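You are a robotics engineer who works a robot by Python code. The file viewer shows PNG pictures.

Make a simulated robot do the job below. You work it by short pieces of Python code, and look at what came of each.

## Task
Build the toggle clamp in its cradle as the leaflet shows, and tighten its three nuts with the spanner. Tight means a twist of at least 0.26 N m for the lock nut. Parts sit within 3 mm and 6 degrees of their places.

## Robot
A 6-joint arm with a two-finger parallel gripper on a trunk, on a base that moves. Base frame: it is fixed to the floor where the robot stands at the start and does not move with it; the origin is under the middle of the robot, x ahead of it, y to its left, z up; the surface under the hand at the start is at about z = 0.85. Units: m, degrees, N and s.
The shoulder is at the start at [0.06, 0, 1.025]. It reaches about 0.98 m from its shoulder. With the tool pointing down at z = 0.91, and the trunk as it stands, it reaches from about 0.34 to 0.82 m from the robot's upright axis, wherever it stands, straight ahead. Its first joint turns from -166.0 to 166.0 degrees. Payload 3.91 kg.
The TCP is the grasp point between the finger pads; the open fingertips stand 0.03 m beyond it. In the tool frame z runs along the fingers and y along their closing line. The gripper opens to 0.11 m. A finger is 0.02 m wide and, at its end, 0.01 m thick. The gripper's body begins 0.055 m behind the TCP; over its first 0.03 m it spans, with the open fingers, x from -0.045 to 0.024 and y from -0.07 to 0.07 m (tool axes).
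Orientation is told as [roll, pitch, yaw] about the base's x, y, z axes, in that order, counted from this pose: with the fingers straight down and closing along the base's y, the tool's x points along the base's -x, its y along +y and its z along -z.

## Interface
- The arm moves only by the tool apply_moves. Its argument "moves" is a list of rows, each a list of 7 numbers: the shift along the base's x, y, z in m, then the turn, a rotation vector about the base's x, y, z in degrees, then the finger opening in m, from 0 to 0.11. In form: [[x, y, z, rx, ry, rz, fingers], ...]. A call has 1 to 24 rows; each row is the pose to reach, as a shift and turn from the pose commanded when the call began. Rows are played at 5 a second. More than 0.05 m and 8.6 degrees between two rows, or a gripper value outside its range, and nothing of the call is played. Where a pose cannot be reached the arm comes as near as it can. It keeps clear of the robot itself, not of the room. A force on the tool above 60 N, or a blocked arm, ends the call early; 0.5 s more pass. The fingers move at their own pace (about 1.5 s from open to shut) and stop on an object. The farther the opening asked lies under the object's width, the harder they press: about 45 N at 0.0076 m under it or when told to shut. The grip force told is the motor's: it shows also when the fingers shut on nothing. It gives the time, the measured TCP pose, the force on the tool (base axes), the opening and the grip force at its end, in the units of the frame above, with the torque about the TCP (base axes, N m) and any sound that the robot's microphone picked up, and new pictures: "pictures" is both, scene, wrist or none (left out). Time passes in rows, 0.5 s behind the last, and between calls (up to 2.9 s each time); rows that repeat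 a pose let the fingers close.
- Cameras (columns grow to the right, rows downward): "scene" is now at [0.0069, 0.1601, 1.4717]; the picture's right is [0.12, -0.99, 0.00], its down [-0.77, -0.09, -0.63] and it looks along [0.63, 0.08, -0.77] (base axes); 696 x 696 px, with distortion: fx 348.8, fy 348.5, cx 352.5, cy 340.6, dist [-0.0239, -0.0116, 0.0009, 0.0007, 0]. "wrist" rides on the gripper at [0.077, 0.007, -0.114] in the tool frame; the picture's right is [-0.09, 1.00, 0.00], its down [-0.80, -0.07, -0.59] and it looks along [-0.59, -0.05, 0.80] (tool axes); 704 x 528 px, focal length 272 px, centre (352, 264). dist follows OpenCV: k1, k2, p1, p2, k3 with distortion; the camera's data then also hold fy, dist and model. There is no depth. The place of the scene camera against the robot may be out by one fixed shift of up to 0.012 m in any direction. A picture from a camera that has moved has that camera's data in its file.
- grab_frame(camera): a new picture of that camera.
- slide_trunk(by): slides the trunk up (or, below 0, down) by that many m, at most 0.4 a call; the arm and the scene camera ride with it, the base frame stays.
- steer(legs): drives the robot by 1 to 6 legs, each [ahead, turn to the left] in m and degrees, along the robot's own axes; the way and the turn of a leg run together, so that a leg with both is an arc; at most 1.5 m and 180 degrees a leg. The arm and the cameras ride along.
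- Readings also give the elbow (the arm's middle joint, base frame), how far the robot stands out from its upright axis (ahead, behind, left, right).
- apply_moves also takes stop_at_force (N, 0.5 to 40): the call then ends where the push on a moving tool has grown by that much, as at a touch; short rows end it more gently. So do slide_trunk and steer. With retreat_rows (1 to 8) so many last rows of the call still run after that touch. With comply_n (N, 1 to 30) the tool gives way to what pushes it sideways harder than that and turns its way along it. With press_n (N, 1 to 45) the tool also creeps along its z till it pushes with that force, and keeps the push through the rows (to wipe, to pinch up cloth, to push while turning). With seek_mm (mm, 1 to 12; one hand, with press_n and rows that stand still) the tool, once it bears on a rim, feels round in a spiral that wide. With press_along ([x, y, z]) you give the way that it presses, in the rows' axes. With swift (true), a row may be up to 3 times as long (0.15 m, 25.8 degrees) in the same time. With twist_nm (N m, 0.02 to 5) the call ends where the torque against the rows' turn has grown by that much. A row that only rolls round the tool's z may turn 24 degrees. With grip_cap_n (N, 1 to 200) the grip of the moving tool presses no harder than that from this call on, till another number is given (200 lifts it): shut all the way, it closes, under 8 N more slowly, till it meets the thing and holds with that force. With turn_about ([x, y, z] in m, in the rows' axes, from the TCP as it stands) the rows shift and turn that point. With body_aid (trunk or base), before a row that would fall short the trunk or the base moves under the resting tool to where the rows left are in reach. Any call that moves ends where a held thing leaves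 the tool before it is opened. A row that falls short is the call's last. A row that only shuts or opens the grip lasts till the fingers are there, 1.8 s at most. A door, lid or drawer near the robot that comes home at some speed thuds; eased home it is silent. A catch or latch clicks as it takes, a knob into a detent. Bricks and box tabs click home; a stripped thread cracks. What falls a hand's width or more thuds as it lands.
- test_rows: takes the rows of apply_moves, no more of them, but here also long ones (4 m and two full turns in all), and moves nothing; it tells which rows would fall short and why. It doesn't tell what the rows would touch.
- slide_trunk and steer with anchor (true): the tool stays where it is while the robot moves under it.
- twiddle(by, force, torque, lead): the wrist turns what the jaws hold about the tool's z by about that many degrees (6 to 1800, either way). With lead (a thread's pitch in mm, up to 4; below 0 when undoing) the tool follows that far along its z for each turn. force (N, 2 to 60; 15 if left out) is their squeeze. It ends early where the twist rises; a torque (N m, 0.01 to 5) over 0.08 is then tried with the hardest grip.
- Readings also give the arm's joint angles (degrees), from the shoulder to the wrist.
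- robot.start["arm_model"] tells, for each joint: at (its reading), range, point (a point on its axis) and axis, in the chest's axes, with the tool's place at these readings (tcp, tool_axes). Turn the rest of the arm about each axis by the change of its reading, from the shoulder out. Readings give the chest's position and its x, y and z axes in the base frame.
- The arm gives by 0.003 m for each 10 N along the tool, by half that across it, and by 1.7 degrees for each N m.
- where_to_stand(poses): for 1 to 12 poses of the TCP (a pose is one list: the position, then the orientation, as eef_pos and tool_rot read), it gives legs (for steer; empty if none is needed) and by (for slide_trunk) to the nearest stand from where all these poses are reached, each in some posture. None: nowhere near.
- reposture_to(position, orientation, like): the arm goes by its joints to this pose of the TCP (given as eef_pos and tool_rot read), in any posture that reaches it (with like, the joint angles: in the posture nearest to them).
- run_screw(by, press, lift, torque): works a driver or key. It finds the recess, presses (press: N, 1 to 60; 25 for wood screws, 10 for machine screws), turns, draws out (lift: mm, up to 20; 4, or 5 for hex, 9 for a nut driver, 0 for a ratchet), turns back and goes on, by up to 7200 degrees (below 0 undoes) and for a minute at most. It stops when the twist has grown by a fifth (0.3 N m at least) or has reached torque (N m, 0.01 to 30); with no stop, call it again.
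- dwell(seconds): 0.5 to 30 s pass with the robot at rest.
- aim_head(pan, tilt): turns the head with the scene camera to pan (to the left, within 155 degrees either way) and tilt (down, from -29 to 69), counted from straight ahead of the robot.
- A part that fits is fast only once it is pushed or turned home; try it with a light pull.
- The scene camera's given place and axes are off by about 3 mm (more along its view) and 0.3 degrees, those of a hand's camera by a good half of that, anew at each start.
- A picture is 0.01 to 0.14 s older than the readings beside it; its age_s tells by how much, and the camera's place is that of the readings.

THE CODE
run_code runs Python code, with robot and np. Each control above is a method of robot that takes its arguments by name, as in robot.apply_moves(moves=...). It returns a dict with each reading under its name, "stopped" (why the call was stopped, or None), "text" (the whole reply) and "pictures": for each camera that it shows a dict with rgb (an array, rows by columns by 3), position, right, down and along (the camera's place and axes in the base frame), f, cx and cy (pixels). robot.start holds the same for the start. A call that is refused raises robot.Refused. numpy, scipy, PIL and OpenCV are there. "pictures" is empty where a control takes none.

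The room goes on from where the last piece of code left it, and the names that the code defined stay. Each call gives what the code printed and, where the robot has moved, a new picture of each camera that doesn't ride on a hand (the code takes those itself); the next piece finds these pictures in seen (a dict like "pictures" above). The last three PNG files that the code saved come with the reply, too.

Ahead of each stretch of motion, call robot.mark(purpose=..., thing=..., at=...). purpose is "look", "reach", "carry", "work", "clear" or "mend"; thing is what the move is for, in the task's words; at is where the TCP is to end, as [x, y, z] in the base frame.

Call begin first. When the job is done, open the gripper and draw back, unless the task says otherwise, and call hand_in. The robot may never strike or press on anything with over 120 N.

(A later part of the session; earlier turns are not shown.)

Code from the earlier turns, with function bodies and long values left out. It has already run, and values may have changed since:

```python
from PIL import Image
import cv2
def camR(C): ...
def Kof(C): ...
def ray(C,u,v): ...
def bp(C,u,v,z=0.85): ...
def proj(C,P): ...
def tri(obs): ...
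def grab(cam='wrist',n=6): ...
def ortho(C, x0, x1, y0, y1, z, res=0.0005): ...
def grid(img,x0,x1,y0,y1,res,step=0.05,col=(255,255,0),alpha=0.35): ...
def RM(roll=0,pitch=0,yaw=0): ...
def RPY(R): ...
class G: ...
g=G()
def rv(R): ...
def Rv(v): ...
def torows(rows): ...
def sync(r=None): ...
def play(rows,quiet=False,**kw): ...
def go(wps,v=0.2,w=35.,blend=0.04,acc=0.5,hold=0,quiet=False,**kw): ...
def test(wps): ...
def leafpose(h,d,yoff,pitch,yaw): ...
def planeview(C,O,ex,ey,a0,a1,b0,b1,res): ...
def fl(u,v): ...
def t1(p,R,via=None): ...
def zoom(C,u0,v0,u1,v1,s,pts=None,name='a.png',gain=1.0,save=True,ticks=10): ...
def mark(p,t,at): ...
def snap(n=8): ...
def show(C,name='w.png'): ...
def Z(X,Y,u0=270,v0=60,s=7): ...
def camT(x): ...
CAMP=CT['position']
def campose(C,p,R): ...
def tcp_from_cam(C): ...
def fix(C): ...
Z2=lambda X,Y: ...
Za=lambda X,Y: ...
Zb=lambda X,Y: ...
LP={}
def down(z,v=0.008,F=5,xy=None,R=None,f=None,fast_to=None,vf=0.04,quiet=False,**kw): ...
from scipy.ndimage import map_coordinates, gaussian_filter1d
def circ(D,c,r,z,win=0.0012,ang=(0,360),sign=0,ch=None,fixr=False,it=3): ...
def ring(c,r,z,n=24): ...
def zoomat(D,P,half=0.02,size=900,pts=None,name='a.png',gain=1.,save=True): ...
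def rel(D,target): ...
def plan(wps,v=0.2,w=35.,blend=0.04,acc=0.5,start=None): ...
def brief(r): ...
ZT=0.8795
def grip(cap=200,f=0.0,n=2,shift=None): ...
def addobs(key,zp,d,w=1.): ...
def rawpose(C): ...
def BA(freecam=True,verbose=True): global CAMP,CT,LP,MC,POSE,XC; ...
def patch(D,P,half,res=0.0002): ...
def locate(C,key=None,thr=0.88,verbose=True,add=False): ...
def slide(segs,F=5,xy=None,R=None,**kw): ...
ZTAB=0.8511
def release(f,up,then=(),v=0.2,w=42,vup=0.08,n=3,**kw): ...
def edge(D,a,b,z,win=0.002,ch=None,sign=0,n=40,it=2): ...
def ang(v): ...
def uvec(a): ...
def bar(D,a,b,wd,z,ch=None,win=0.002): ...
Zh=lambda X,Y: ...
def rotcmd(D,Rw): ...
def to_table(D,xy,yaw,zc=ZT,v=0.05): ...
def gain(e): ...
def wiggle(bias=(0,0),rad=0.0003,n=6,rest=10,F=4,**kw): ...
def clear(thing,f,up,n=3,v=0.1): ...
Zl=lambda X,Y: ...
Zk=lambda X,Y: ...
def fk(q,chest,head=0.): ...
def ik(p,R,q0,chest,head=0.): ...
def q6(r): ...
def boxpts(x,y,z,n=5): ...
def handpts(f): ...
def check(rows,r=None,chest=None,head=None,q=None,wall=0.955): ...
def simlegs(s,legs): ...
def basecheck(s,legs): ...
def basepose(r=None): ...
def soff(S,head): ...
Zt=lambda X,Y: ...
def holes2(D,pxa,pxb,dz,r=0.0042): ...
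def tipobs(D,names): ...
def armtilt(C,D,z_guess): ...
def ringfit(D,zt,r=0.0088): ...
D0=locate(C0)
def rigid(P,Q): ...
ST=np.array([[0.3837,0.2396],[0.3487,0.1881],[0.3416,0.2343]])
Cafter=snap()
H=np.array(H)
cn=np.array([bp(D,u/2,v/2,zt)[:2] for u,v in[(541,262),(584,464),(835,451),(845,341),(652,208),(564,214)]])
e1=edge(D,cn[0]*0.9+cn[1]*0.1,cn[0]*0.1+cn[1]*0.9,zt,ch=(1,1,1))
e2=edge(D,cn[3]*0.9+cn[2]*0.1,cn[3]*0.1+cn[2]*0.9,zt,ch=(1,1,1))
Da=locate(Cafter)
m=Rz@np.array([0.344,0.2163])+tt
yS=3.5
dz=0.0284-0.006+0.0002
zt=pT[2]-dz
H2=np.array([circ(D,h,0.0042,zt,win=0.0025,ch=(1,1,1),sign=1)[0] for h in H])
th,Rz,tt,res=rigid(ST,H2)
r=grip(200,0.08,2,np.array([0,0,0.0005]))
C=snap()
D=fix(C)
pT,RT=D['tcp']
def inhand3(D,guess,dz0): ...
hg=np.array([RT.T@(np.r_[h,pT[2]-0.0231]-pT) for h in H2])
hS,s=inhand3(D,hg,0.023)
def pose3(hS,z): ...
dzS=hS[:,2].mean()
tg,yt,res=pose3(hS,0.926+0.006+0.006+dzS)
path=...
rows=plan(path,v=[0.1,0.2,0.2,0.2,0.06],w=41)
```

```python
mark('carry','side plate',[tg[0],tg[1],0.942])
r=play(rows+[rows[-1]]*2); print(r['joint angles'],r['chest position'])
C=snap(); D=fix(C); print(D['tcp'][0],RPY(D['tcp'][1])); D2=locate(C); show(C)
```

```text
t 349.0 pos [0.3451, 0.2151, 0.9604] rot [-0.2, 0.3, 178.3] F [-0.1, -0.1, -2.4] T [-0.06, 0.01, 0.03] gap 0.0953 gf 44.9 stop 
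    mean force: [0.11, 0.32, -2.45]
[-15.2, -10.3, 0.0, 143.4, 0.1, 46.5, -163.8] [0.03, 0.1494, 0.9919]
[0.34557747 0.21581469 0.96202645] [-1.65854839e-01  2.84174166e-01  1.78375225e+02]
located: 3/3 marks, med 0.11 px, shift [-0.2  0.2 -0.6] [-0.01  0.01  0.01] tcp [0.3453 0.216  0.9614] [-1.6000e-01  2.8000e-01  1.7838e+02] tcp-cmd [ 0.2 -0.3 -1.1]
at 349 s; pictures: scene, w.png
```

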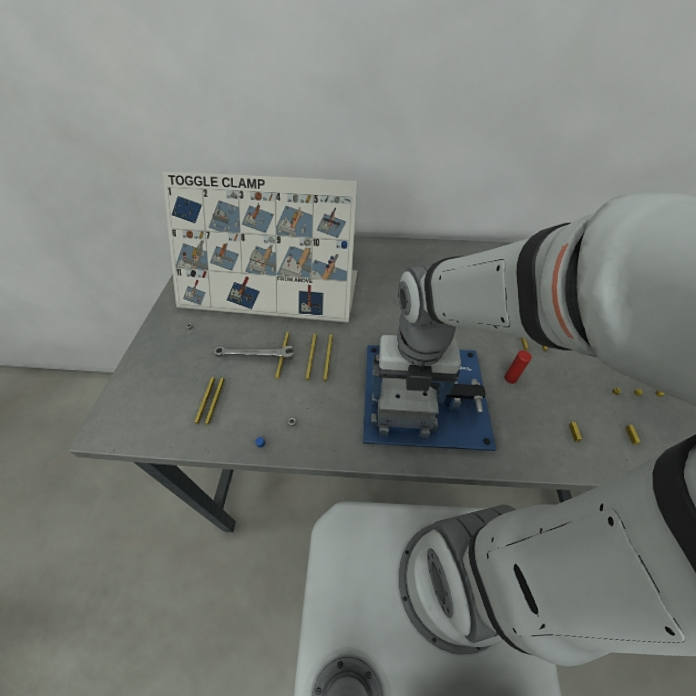

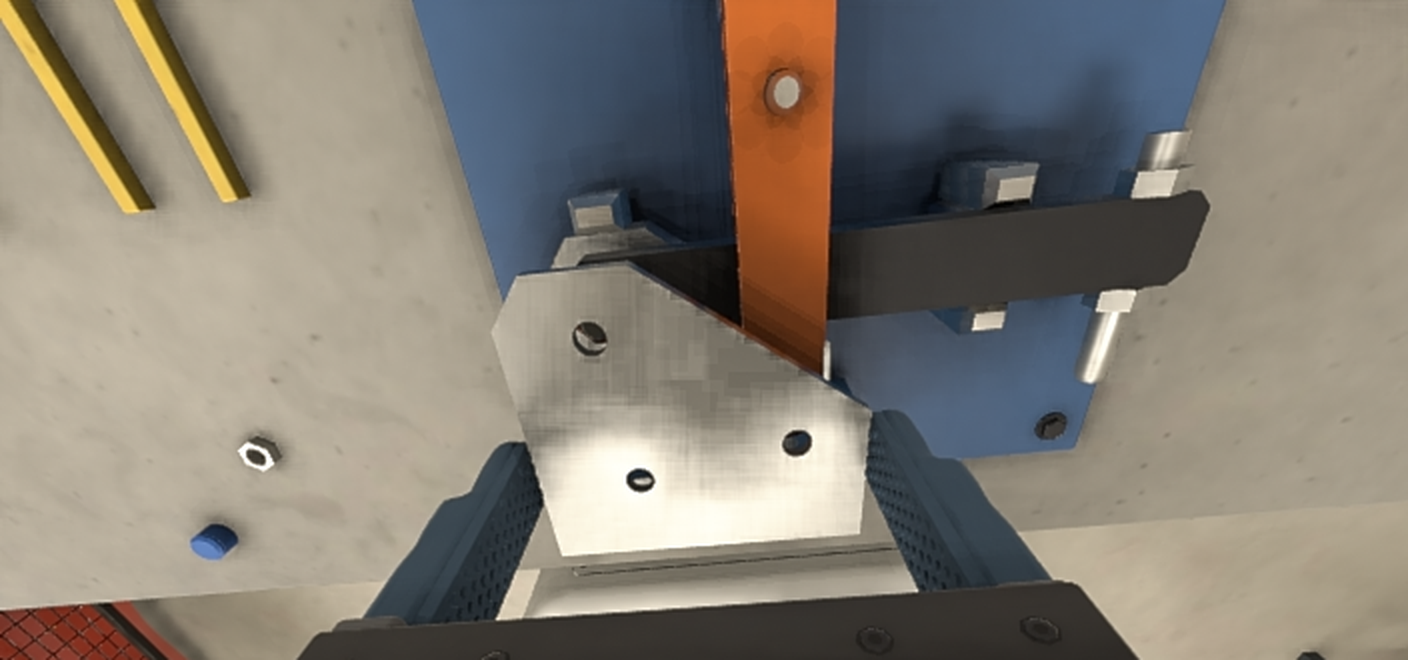

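```python
print(D2['obs'])
P=np.array(list(LP.values())); uv=proj(D2,P)
i1=zoom(D2,260,20,440,200,5,pts=uv,save=False,gain=1.2); i2=zoom(D2,440,60,620,240,5,pts=uv,save=False,gain=1.2)
Image.fromarray(np.hstack([i1,i2])).save('a.png')
for Dx,nm in((Da,'after'),(D2,'now')):
    c,rr,q=circ(Dx,[0.4270,0.1865],0.0029,0.9215,win=0.001,ch=(-0.3,0,1),sign=-1); 
    a2,b2,w1,w2=bar(Dx,[0.385,0.1875],[0.44,0.1865],0.024,0.912,ch=(1,0,-1)); print(nm,c.round(5),rr,a2.round(5),b2.round(5),round(w1*1000,2),round(w2*1000,2),ang(b2-a2))
    e=edge(Dx,[0.3925,0.165],[0.3915,0.09],0.902,ch=(0,0,1),win=0.003); f_=edge(Dx,[0.3725,0.165],[0.3715,0.09],0.902,ch=(0,0,1),win=0.003); print(np.round(e,5),ang(e[1]-e[0]),np.round(f_,5),ang(f_[1]-f_[0]))
```

```text
[('ga_n', np.float64(494.23292142118146), np.float64(159.8439160110087)), ('g_f', np.float64(296.40176640387347), np.float64(107.33180101065071)), ('pl_nr', np.float64(535.5383401280664), np.float64(223.6815157050973))]
after [0.42692 0.18655] 0.002840747852744997 [0.385   0.18747] [0.44    0.18641] 24.49 24.46 -1.101072089414559
[[0.39493 0.16497]
 [0.39367 0.08997]] -90.96097052051547 [[0.36751 0.16507]
 [0.3696  0.09003]] -88.40058500642331
now [0.4274  0.18675] 0.002740404147822241 [0.385   0.18759] [0.44001 0.18693] 24.52 24.85 -0.6836741335853317
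[[0.39536 0.16496]
 [0.39419 0.08996]] -90.8972691622366 [[0.37128 0.16502]
 [0.37015 0.09002]] -90.86172843185894
at 349 s; pictures: a.png
```

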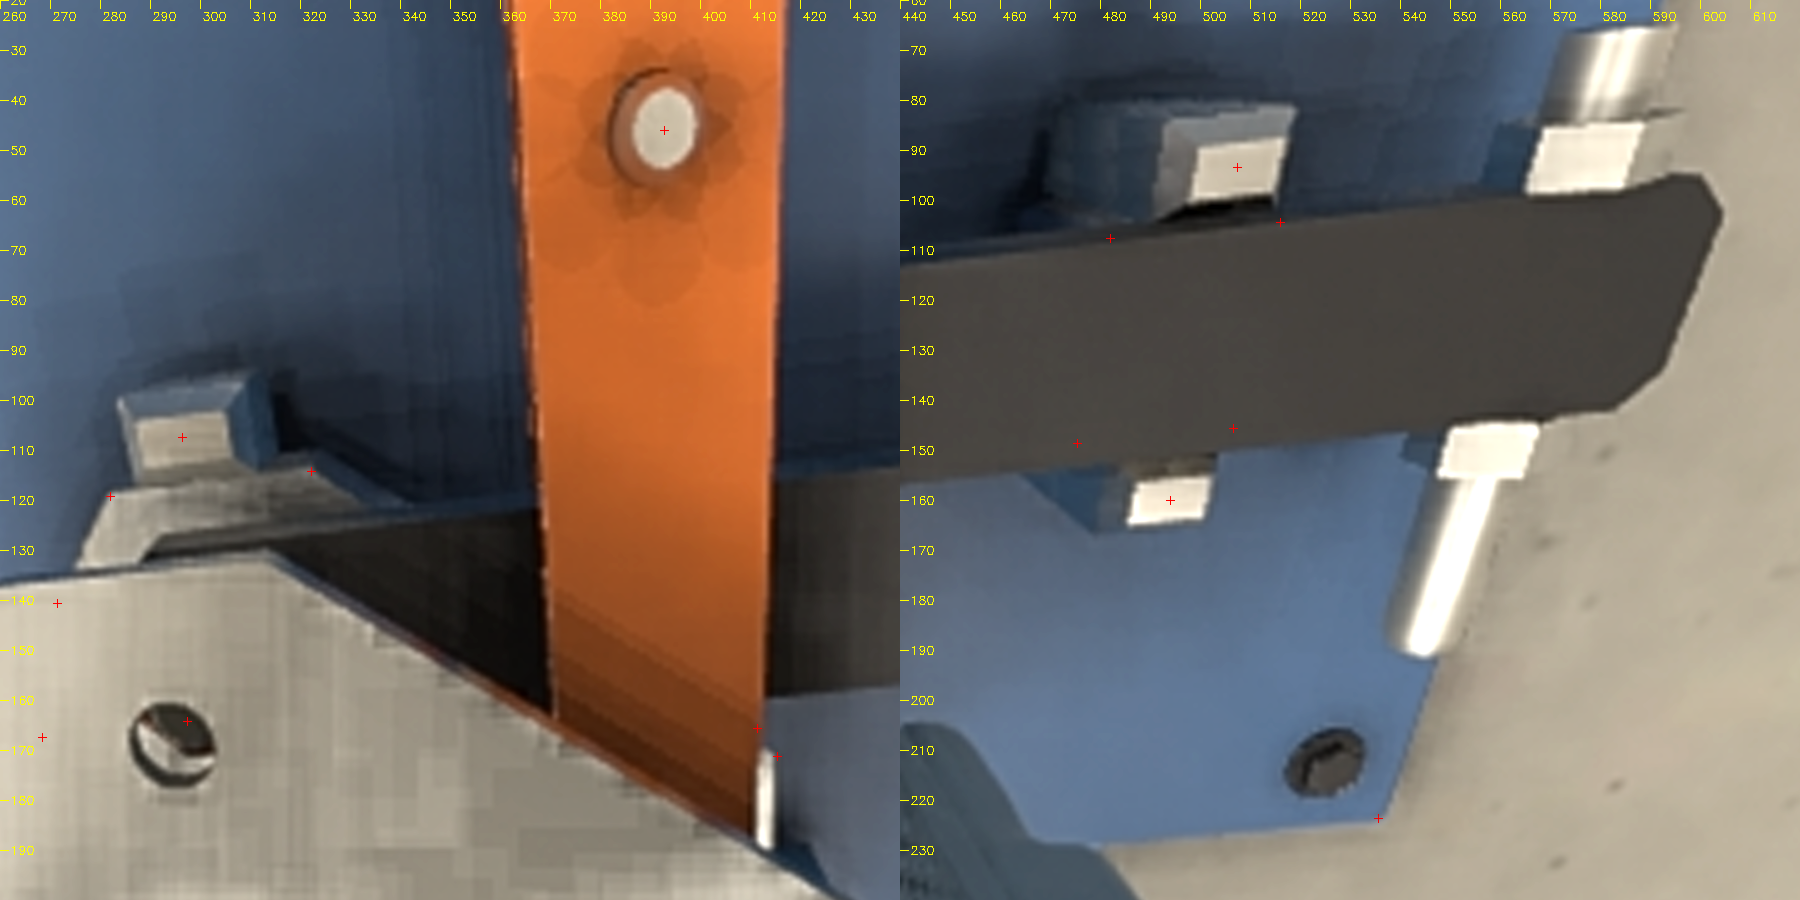

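```python
hS2,s=inhand3(D2,hS,0.0246); print(((hS2-hS)*1000).round(2),s)
pT,RT=D2['tcp']; W=np.array([pT+RT@h for h in hS2]); print(W.round(5)); print(((W[:,:2]-ST)*1000).round(2))
th,Rz,tt,res=rigid(W[:,:2],ST); e=Rz@pT[:2]+tt-pT[:2]; print(th,e*1000)
```

```text
[[ 0.06 -0.01  0.07]
 [ 0.05 -0.02  0.07]
 [ 0.02  0.03  0.07]] 1.000486693081469
[[0.38429 0.239   0.93695]
 [0.34892 0.18784 0.93676]
 [0.34211 0.23412 0.93693]]
[[ 0.59 -0.6 ]
 [ 0.22 -0.26]
 [ 0.51 -0.18]]
0.46033357792993196 [-0.40464175  0.2410595 ]
at 349 s; pictures: none, as the robot has not moved
```

```python
p=g.p+np.r_[gain([-0.0003,0.00024]),-0.003]; Rn=rotcmd(D2,RM(0,0,RPY(RT)[2]+0.46))
r=play([(g.p*0.5+p*0.5,Rn,g.f),(p,Rn,g.f),(p,Rn,g.f)])
C=snap(); D2=locate(C)
def side_err(D2):
    hS2,s=inhand3(D2,hS,0.0246); pT,RT=D2['tcp']; W=np.array([pT+RT@h for h in hS2])
    th,Rz,tt,res=rigid(W[:,:2],ST); e=Rz@pT[:2]+tt-pT[:2]; print('z',W[:,2].round(4),'off',((W[:,:2]-ST)*1000).round(2).tolist(),'fix',round(th,2),(e*1000).round(2)); return th,e,W
th,e,W=side_err(D2)
c,rr,q=circ(D2,[0.4270,0.1865],0.0029,0.9215,win=0.001,ch=(-0.3,0,1),sign=-1); print(c)
ims=[zoomat(D2,w,0.009,600,pts=ring(s_,0.003,0.926),save=False) for w,s_ in zip(W,ST)]; Image.fromarray(np.hstack(ims)).save('a.png')
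```

```text
t 349.8 pos [0.3454, 0.2157, 0.9579] rot [-0.1, -0.3, 178.9] F [-0.2, -0.2, -2.3] T [-0.01, -0.01, -0.01] gap 0.0953 gf 45.3 stop 
located: 3/4 marks, med 0.28 px, shift [-0.5 -0.2 -0.2] [-0.02  0.01  0.09] tcp [0.3446 0.216  0.9577] [-1.0000e-01 -2.3000e-01  1.7892e+02] tcp-cmd [-0.3 -0.5 -1.9]
z [0.9327 0.9329 0.9331] off [[-0.59, -0.26], [-0.47, -0.27], [-0.61, -0.25]] fix -0.1 [0.55 0.28]
[0.42718298 0.18673324]
at 350 s; pictures: scene, a.png
```

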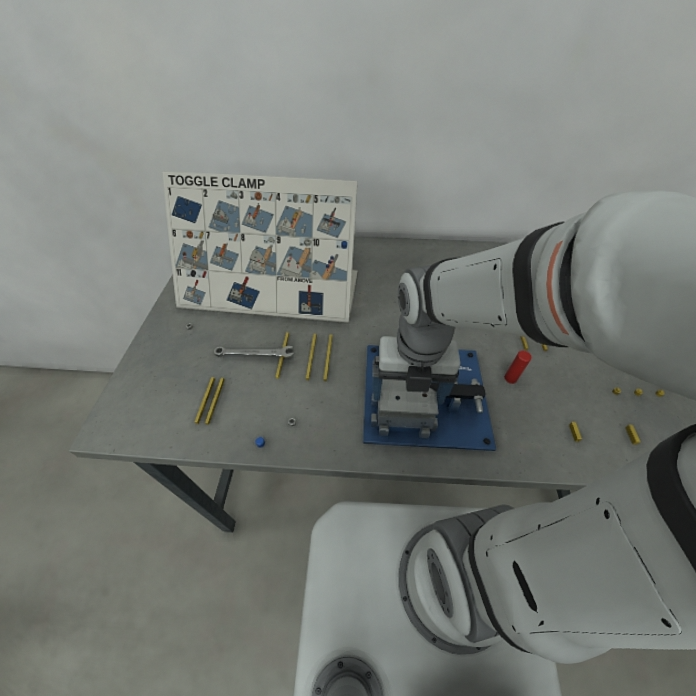

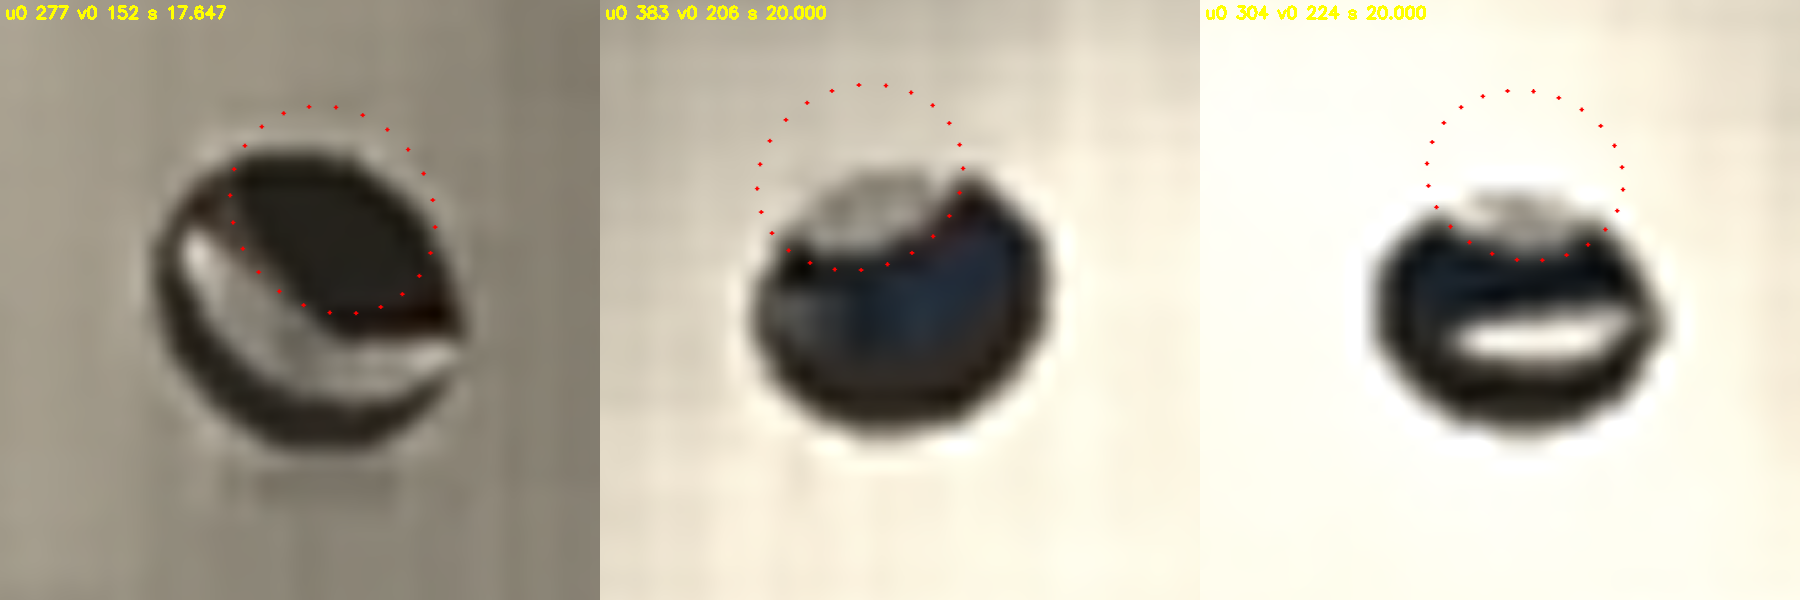

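```python
xy=g.p[:2]+gain(e); zc=rel(D2,[0,0,0.918+dzS])[2]
r=play([(np.r_[xy,g.p[2]],g.R,g.f)],quiet=True)
r=slide([(zc-0.004,0.007)],F=5,xy=xy)
C=snap(); D2=locate(C); th,e,W=side_err(D2); show(C)
ims=[zoomat(D2,w,0.009,600,pts=ring(s_,0.003,0.926),save=False) for w,s_ in zip(W,ST)]; Image.fromarray(np.hstack(ims)).save('a.png')
```

```text
t 352.9 pos [0.3463, 0.2174, 0.9484] rot [-0.1, -0.3, 178.9] F [-0.8, 0.7, -2.3] T [0.0, 0.02, 0.0] gap 0.0953 gf 44.5 stop stopped in row 10: the force on the tool changed by as much as was ask
located: 3/4 marks, med 0.29 px, shift [-0.4 -0.7 -0.7] [-0.02  0.01  0.01] tcp [0.3459 0.2168 0.947 ] [-1.100e-01 -2.800e-01  1.789e+02] tcp-cmd [-0.4 -0.6 -1.4]
z [0.922  0.9222 0.9224] off [[0.51, 0.45], [0.76, 0.45], [0.4, 0.43]] fix -0.22 [-0.57 -0.4 ]
at 353 s; pictures: scene, w.png, a.png
```

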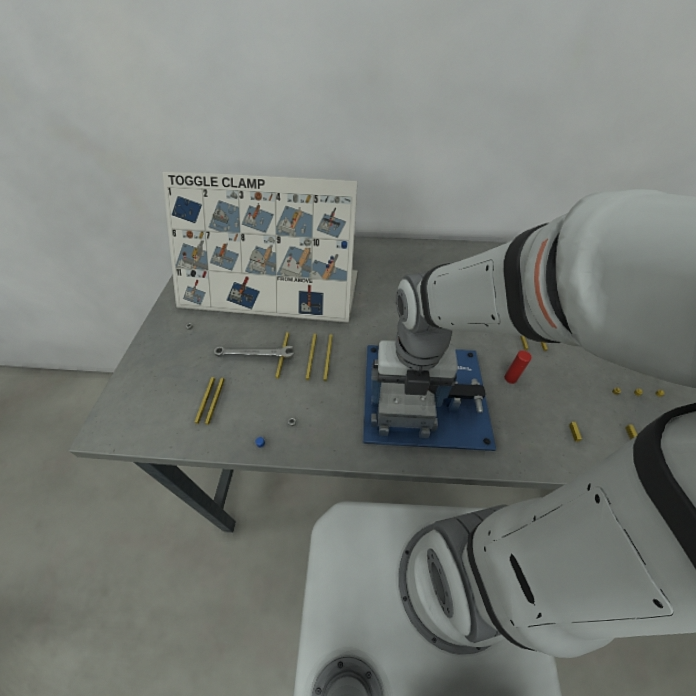

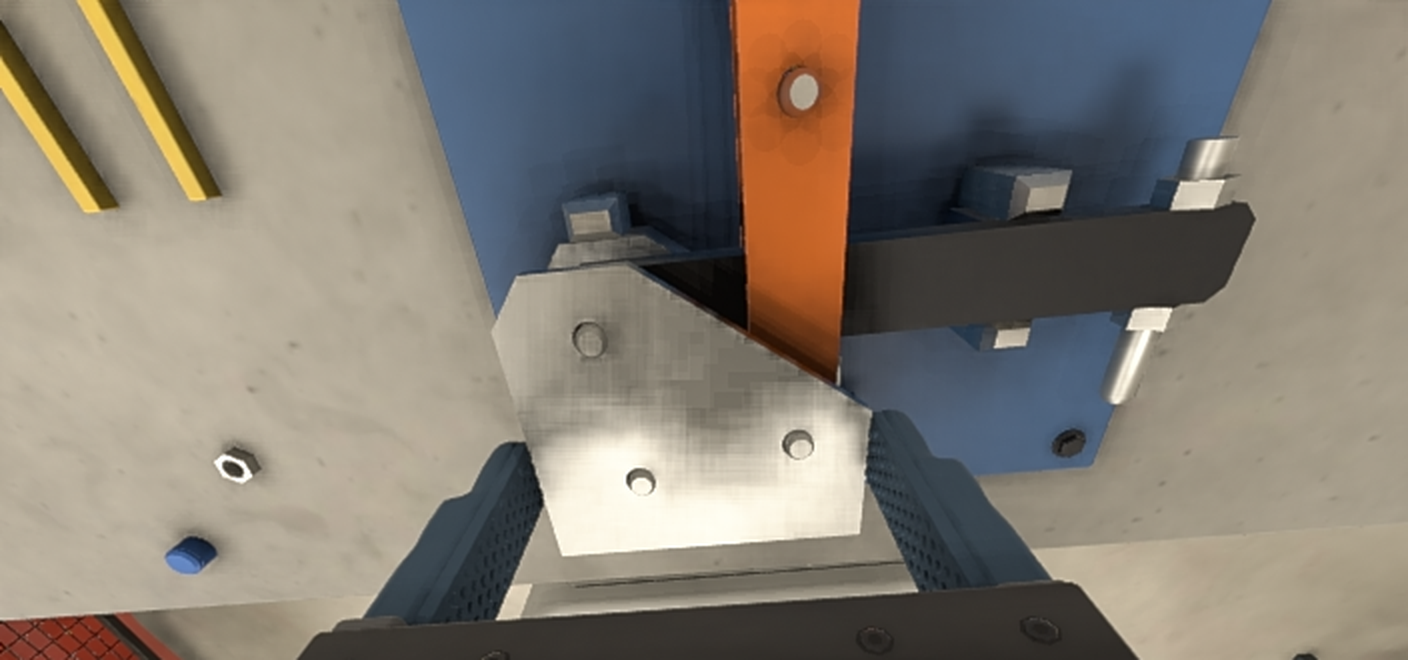

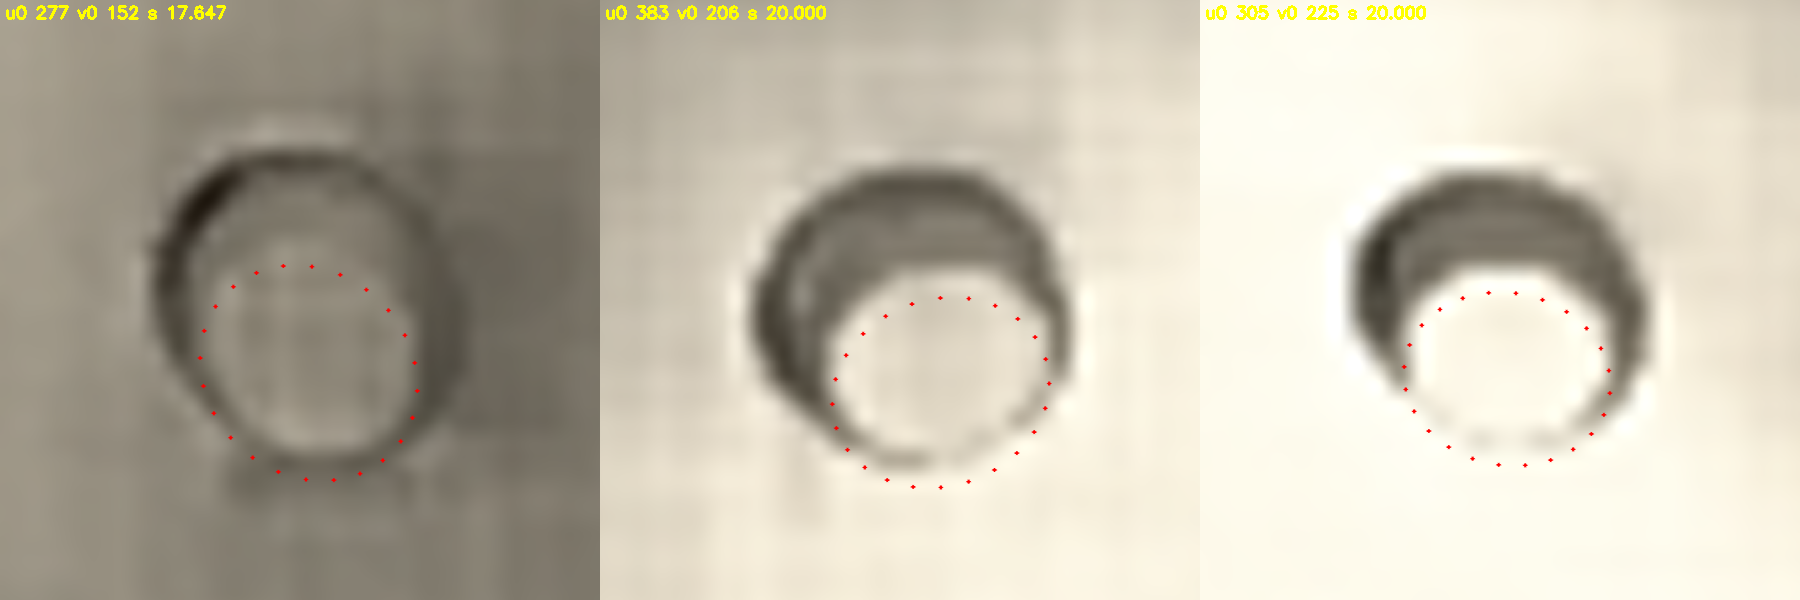

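```python
p0=g.p.copy(); Rn=Rv([0,0,-0.08])@g.R
rows=[(p0+np.array(d)/1000,Rn,g.f) for d in [(-0.05,-0.08,-0.6),(-0.12,-0.18,-1.0),(-0.18,-0.28,-1.3),(-0.24,-0.36,-1.6),(-0.24,-0.36,-2.2),(-0.24,-0.36,-3.2),(-0.24,-0.36,-4.6),(-0.24,-0.36,-6),(-0.24,-0.36,-7.4),(-0.24,-0.36,-8.8)]]
r=play(rows,stop_at_force=8)
C=snap(); D2=locate(C); th,e,W=side_err(D2)
ims=[zoomat(D2,w,0.009,600,pts=ring(s_,0.003,0.926),save=False) for w,s_ in zip(W,ST)]; Image.fromarray(np.hstack(ims)).save('a.png')
```

```text
t 355.4 pos [0.345, 0.2165, 0.9422] rot [-0.1, -0.3, 178.9] F [-0.3, 1.2, -2.6] T [-0.02, 0.01, 0.0] gap 0.0953 gf 45.2 stop stopped in row 10: the force on the tool changed by as much as was ask
located: 3/4 marks, med 0.34 px, shift [-0.3 -0.2 -0.8] [ 0.   -0.01  0.07] tcp [0.3455 0.2161 0.9419] [-1.1000e-01 -2.1000e-01  1.7893e+02] tcp-cmd [ 0.5 -0.4 -0.3]
z [0.9171 0.9172 0.9174] off [[0.18, 0.09], [0.37, -0.16], [0.31, -0.17]] fix -0.23 [-0.3   0.13]
at 355 s; pictures: scene, a.png
```

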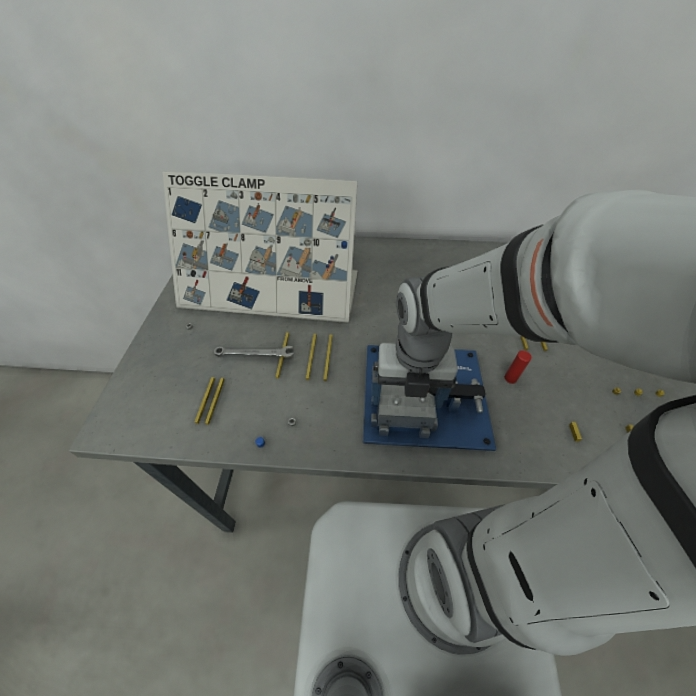

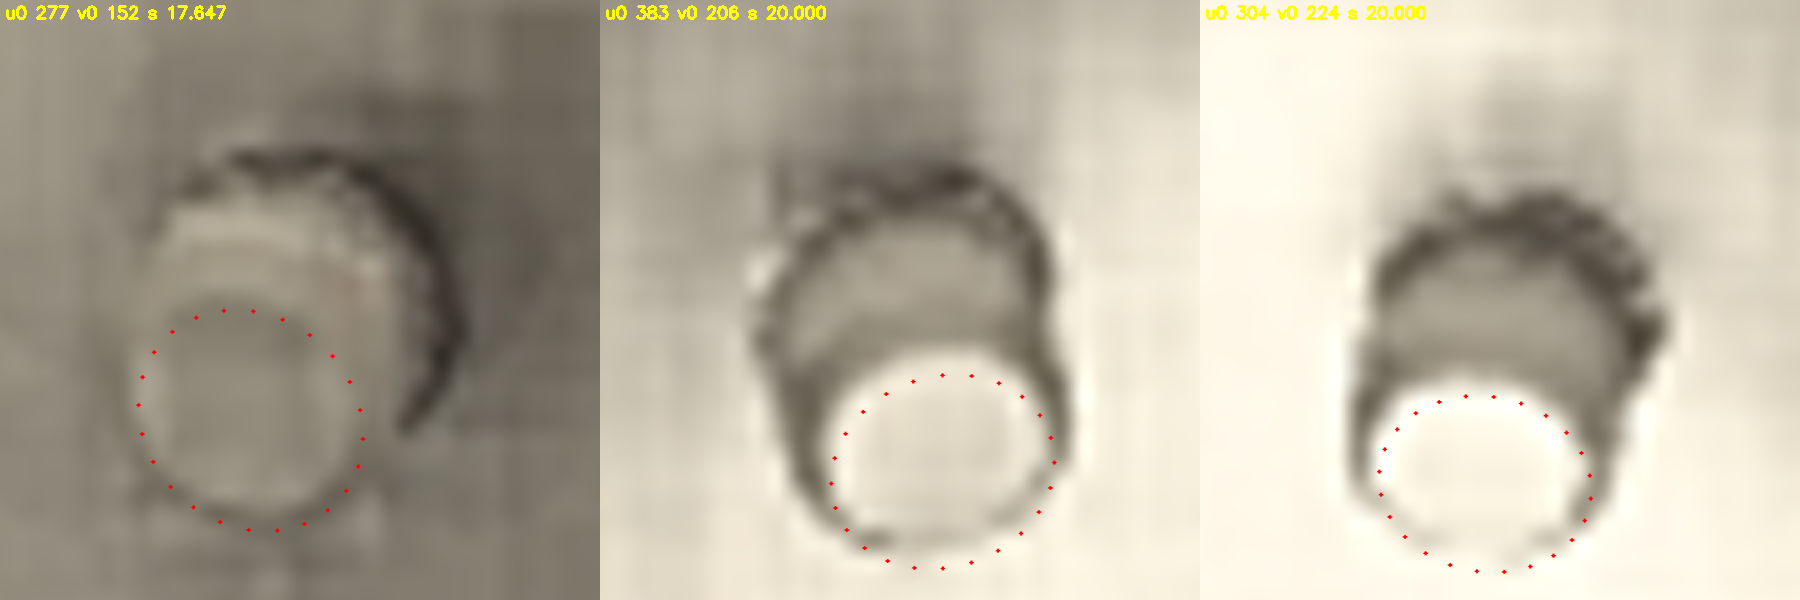

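```python
def ortho(D,c,z,half=0.015,size=600,gain=1.0,pts=None):
    """top view at height z: up = +x, left = +y"""
    s=(np.arange(size)+0.5)/size*2*half-half; X=c[0]-s[:,None]+0*s[None]; Y=c[1]-s[None]+0*s[:,None]
    uv=proj(D,np.c_[X.ravel(),Y.ravel(),np.full(X.size,z)]).astype(np.float32).reshape(size,size,2)
    im=cv2.remap(D['rgb'],uv[...,0],uv[...,1],cv2.INTER_CUBIC)
    if gain!=1: im=cv2.convertScaleAbs(im,alpha=gain)
    if pts is not None:
        for P in pts:
            v=((c[0]-P[0])+half)/(2*half)*size-0.5; u=((c[1]-P[1])+half)/(2*half)*size-0.5
            cv2.circle(im,(int(round(u*16)),int(round(v*16))),28,(255,0,0),-1,cv2.LINE_AA,4)
    return im
def hexpts(c,a,af=0.013,n=5):
    R_=af/np.sqrt(3); V=[np.array(c[:2])+R_*uvec(a+30+60*k)[:2] for k in range(7)]
    return np.array([V[k]+(V[k+1]-V[k])*t for k in range(6) for t in np.arange(n)/n])
def hexfit(D,c,z,af=0.013,a0=None,span=0.002,ch=(1,1,1)):
    """hexagon (flat normal at angle a) whose inside is brighter than the outside"""
    img=D['rgb'].astype(float)@np.array(ch,float); t=np.linspace(-0.32,0.32,7)*af/np.sqrt(3)*1.3
    def sc(x):
        s=0
        for k in range(6):
            n=uvec(x[2]+60*k)[:2]; tt=np.array([-n[1],n[0]]); P=x[:2]/1000+n*af/2+t[:,None]*tt; o=[]
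            for d in(-0.0005,0.0005):
                uv=proj(D,np.c_[P+n*d,np.full(len(t),z)]); o.append(map_coordinates(img,[uv[:,1],uv[:,0]],order=1))
            s+=np.sqrt(np.abs(o[0]-o[1]).mean()+1)
        return -s
    from scipy.optimize import minimize
    c=np.array(c[:2])*1000; S_=span*1000
    cand=sorted([(sc(np.array([c[0]+i,c[1]+j,a])),i,j,a) for i in np.linspace(-S_,S_,5) for j in np.linspace(-S_,S_,5) for a in ([a0] if a0 is not None else range(0,60,10))])[:3]
    best=min([minimize(sc,[c[0]+i,c[1]+j,a],method='Nelder-Mead',options=dict(initial_simplex=np.array([c[0]+i,c[1]+j,a])+np.r_[np.zeros((1,3)),np.diag([.4,.4,4])],xatol=0.01,fatol=0.01)) for _,i,j,a in cand],key=lambda s:s.fun)
    return best.x[:2]/1000,best.x[2]%60
zn=ZTAB+0.0065; c0=bp(D2,118,233,zn); print(c0)
cN,aN=hexfit(D2,c0,zn); print(cN,aN)
i1=ortho(D2,cN,zn,pts=hexpts(cN,aN)); cN2,aN2=hexfit(D0,bp(D0,659,80,zn),zn); print(cN2,aN2); i2=ortho(D0,cN2,zn,pts=hexpts(cN2,aN2)); i3=zoomat(D0,[*cN2,zn],0.014,600,save=False)
Image.fromarray(np.hstack([i1,i2,i3])).save('a.png')
```

```text
[0.33056285 0.41240118 0.8576    ]
[0.33038203 0.41508865] 21.774291458524054
[0.32710299 0.42151237] 24.6381149095806
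at 355 s; pictures: a.png
```

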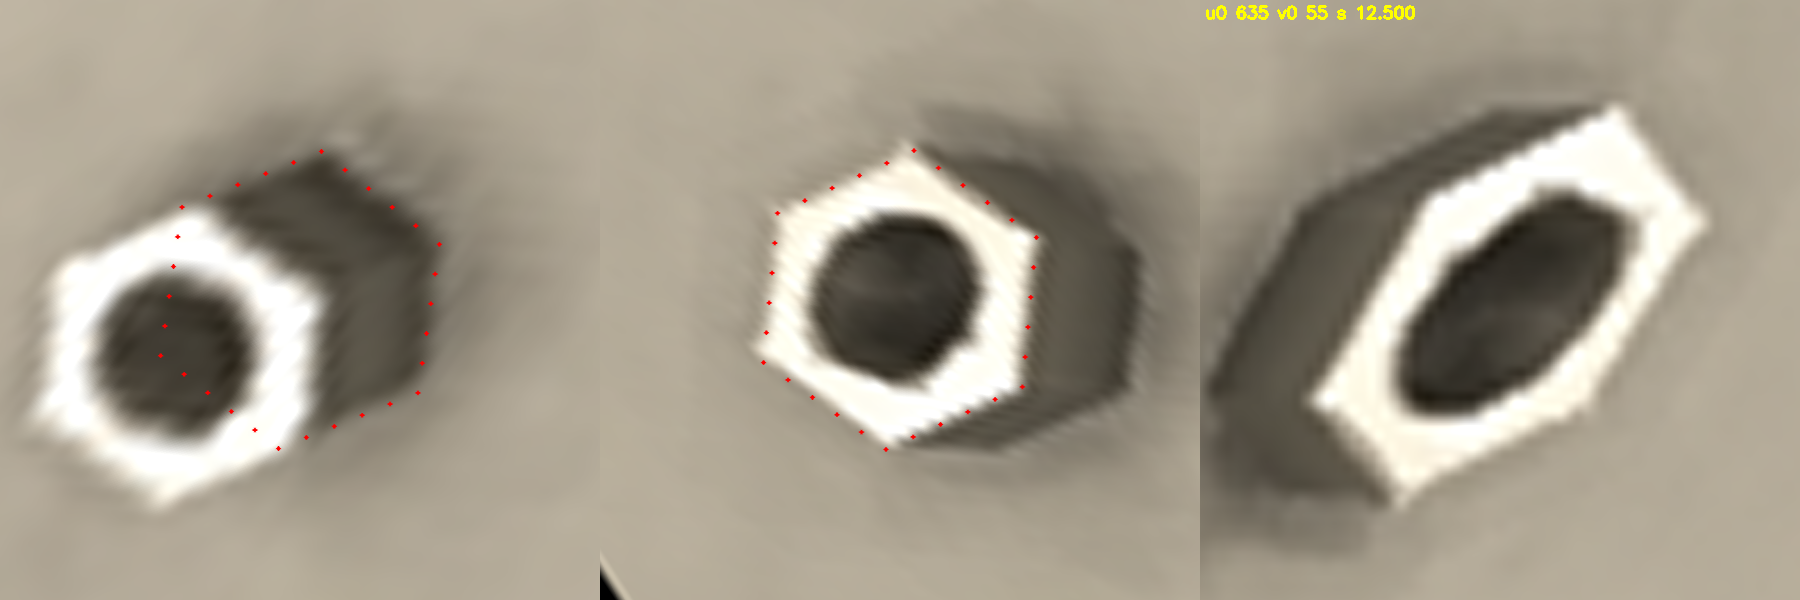

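```python
clear('side plate',0.11,0.045,n=2,v=0.12)
Cside=snap(); show(Cside,'w0.png')
mark('reach','nut',[*cN2,0.915])
r=go([([cN2[0],cN2[1]-0.05,0.975],RM(0,0,125),0.03),([*cN2,0.915],RM(0,0,114.6),None)],v=[0.15,0.15],w=41,hold=1); print(r['joint angles'])
sync(); C=snap(); D=fix(C); show(C)
```

```text
t 360.0 pos [0.3281, 0.4206, 0.9143] rot [0.2, 0.0, 114.5] F [0.0, 0.4, 0.4] T [0.02, -0.02, 0.0] gap 0.0299 gf 0.0 stop 
[-49.5, 8.5, 0.0, 132.1, 0.1, 39.6, -65.8]
at 360 s; pictures: scene, w0.png, w.png
```

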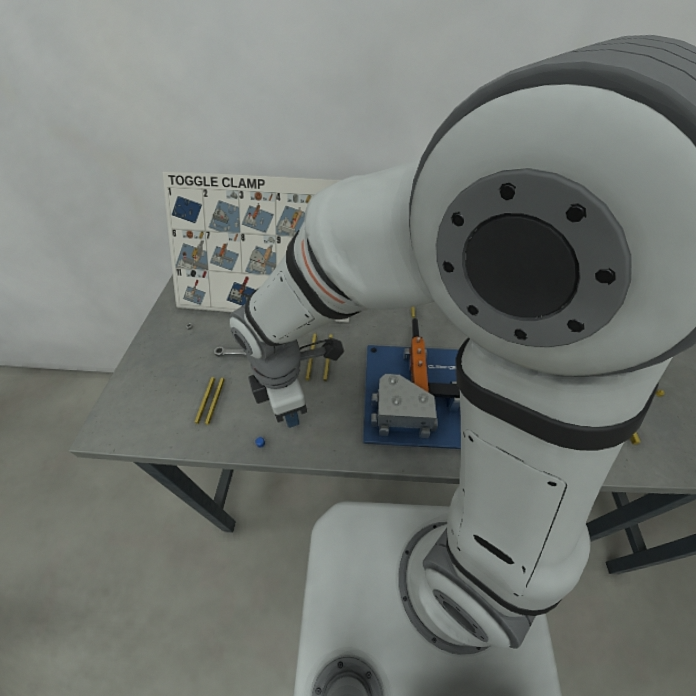

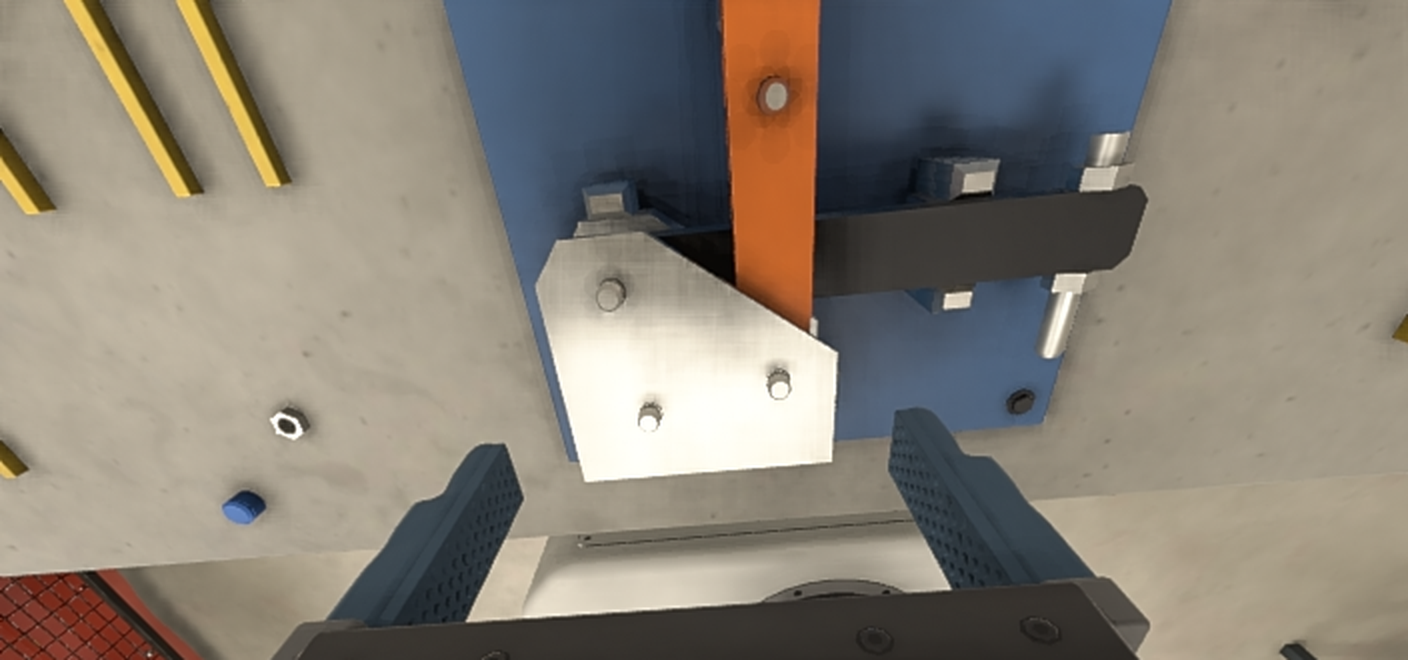

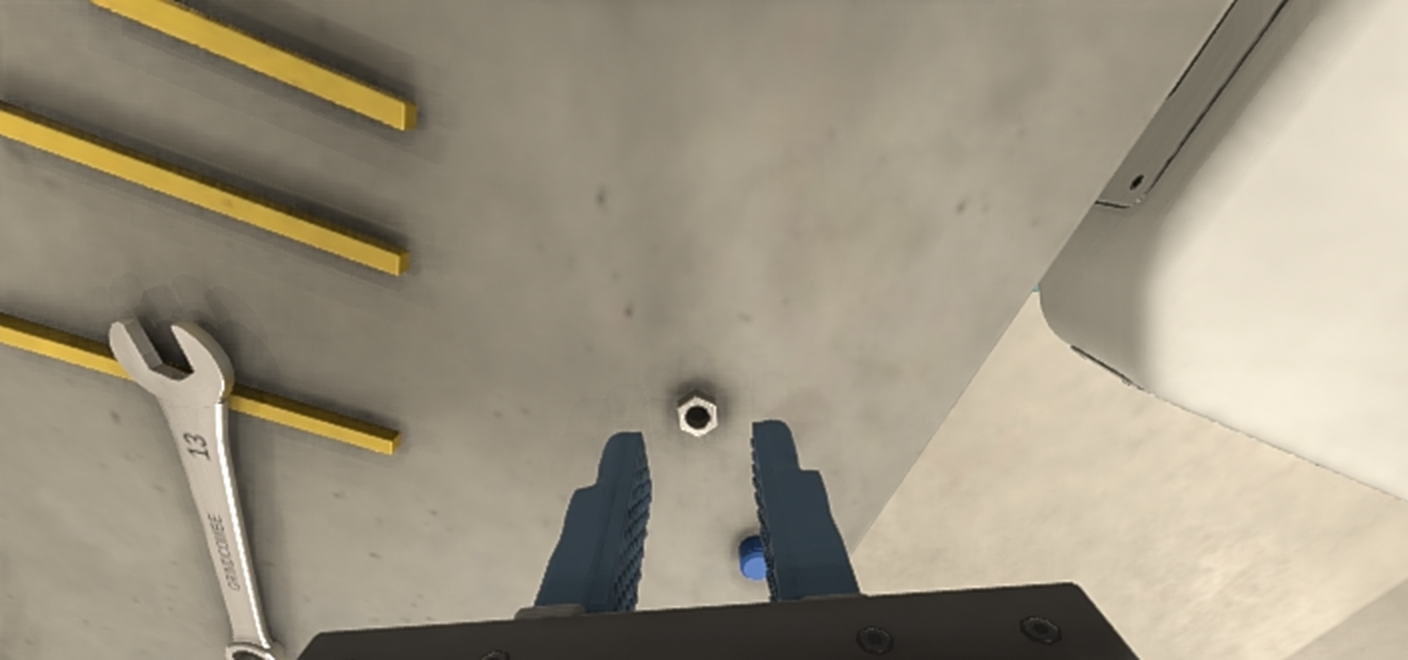

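```python
Dsp1=D; ZT2=0.8503; HN=0.0065
def nutfit(D,c,z,span=0.002):
    c1,r_,q=circ(D,c,0.0042,z,win=0.003,ch=(1,1,1),sign=1,fixr=True); c1,r_,q=circ(D,c1,0.0042,z,win=0.0008,ch=(1,1,1),sign=1)
    c2,a=hexfit(D,c1,z,span=0.0003); return c1,r_,c2,a
zn=ZT2+HN; c1,r_,c2,aN=nutfit(D,bp(D,349,208,zn),zn); print(c1,r_,c2,aN)
yN=RPY(D['tcp'][1])[2]; yN+=((aN-90-yN+30)%60)-30; print(yN)
mark('reach','nut',[*c1,0.8803])
r=to_table(D,c1,yN,zc=0.8800)
C=snap(); D=fix(C); pT,RT=D['tcp']; print(pT,RPY(RT))
zn=pT[2]-0.0301+HN; c1,r_,c2,aN=nutfit(D,c1,zn); h=RT.T@(np.r_[c1,zn]-pT); print('in tool',h*1000,r_,(c2-c1)*1000,((aN-90-RPY(RT)[2]+30)%60)-30)
zoomat(D,[*c1,zn],0.03,700,pts=np.c_[hexpts(c2,aN),np.full(30,zn)])
```

```text
[0.3283344 0.4217003] 0.004280580813338215 [0.32824633 0.4215709 ] 24.941174668039416
114.94117466803941
t 363.1 pos [0.3286, 0.4218, 0.88] rot [-0.2, 0.3, 115.0] F [1.0, 0.1, -0.5] T [0.01, 0.01, 0.01] gap 0.0299 gf 0.1 stop stopped in row 6: the force on the tool changed by as much as was aske
[0.328182   0.42217864 0.8797544 ] [ -0.16686055   0.22320788 115.08893274]
in tool [-0.29193735  0.7930636  23.59683223] 0.0043354105196755435 [-0.0151527  -0.11466889] -1.4313752934494346
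at 363 s; pictures: scene, a.png
```

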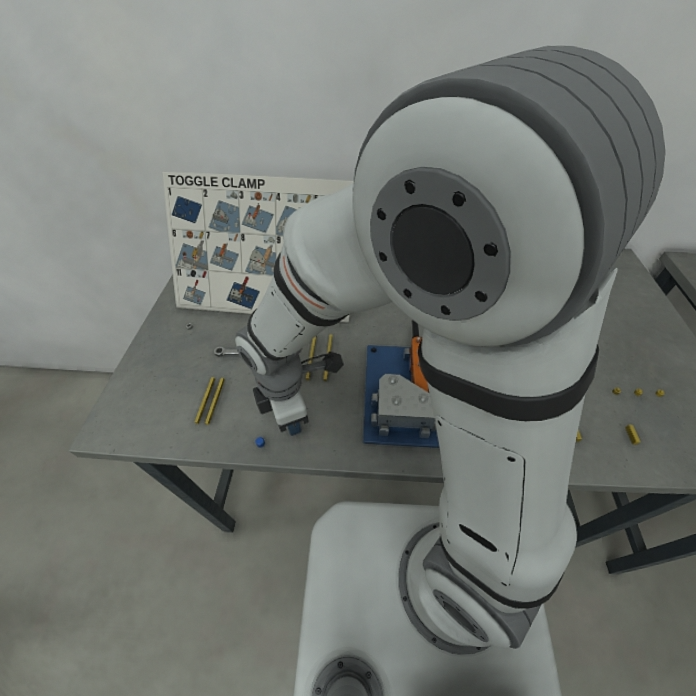

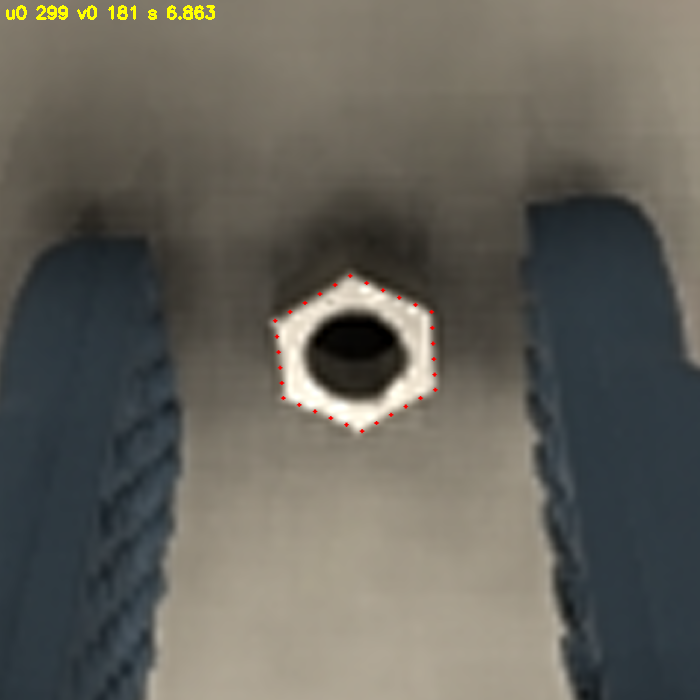

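```python
zc0=pT[2]; y0=RPY(RT)[2]
r=grip(200,0.005,2,np.array([0,0,0.0009])+RT[:,1]*0.0003)
assert 0.010<r['finger_gap']<0.0142
C=snap(); D=fix(C); pT,RT=D['tcp']; dzN=0.0301-HN+pT[2]-zc0; zn=pT[2]-dzN
c1,r_,c2,aN=nutfit(D,c1,zn); hN=RT.T@(np.r_[c1,zn]-pT); print('in tool',hN*1000,r_,((aN-90-RPY(RT)[2]+30)%60)-30)
Rt=RM(0,0,y0); tg=np.r_[ST[2],0]-Rt@hN; tg[2]=0.926+0.013+dzN+HN
mark('carry','nut',[tg[0],tg[1],0.955])
r=go([(g.p+[0,-0.01,0.07],None,None),([tg[0],tg[1]+0.08,0.98],Rt,None),(tg,None,None)],v=[0.15,0.2,0.15],hold=2); print(r['joint angles'])
C=snap(); D=locate(C); show(C)
```

```text
t 364.0 pos [0.3288, 0.4226, 0.8807] rot [-0.2, 0.3, 115.0] F [0.2, -0.8, -0.7] T [0.01, 0.01, 0.0] gap 0.0121 gf 29.2 stop 
in tool [-0.97304465  0.11996278 24.91343119] 0.0044360317113701486 -0.13632934586803458
t 366.7 pos [0.3413, 0.2345, 0.9704] rot [0.2, -0.3, 115.2] F [-0.4, 0.3, 0.3] T [0.0, 0.0, -0.01] gap 0.0121 gf 28.9 stop 
    mean force: [0.42, -0.32, 0.15]
[-19.4, -10.8, 0.0, 142.0, 0.3, 49.0, -96.5]
located: 2/4 marks, med 0.52 px, shift [0.2 0.2 0.4] [ 0.06 -0.05 -0.06] tcp [0.3412 0.2353 0.9712] [  0.13  -0.27 115.11] tcp-cmd [-0.9  1.8  0.8]
at 367 s; pictures: scene, w.png
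```

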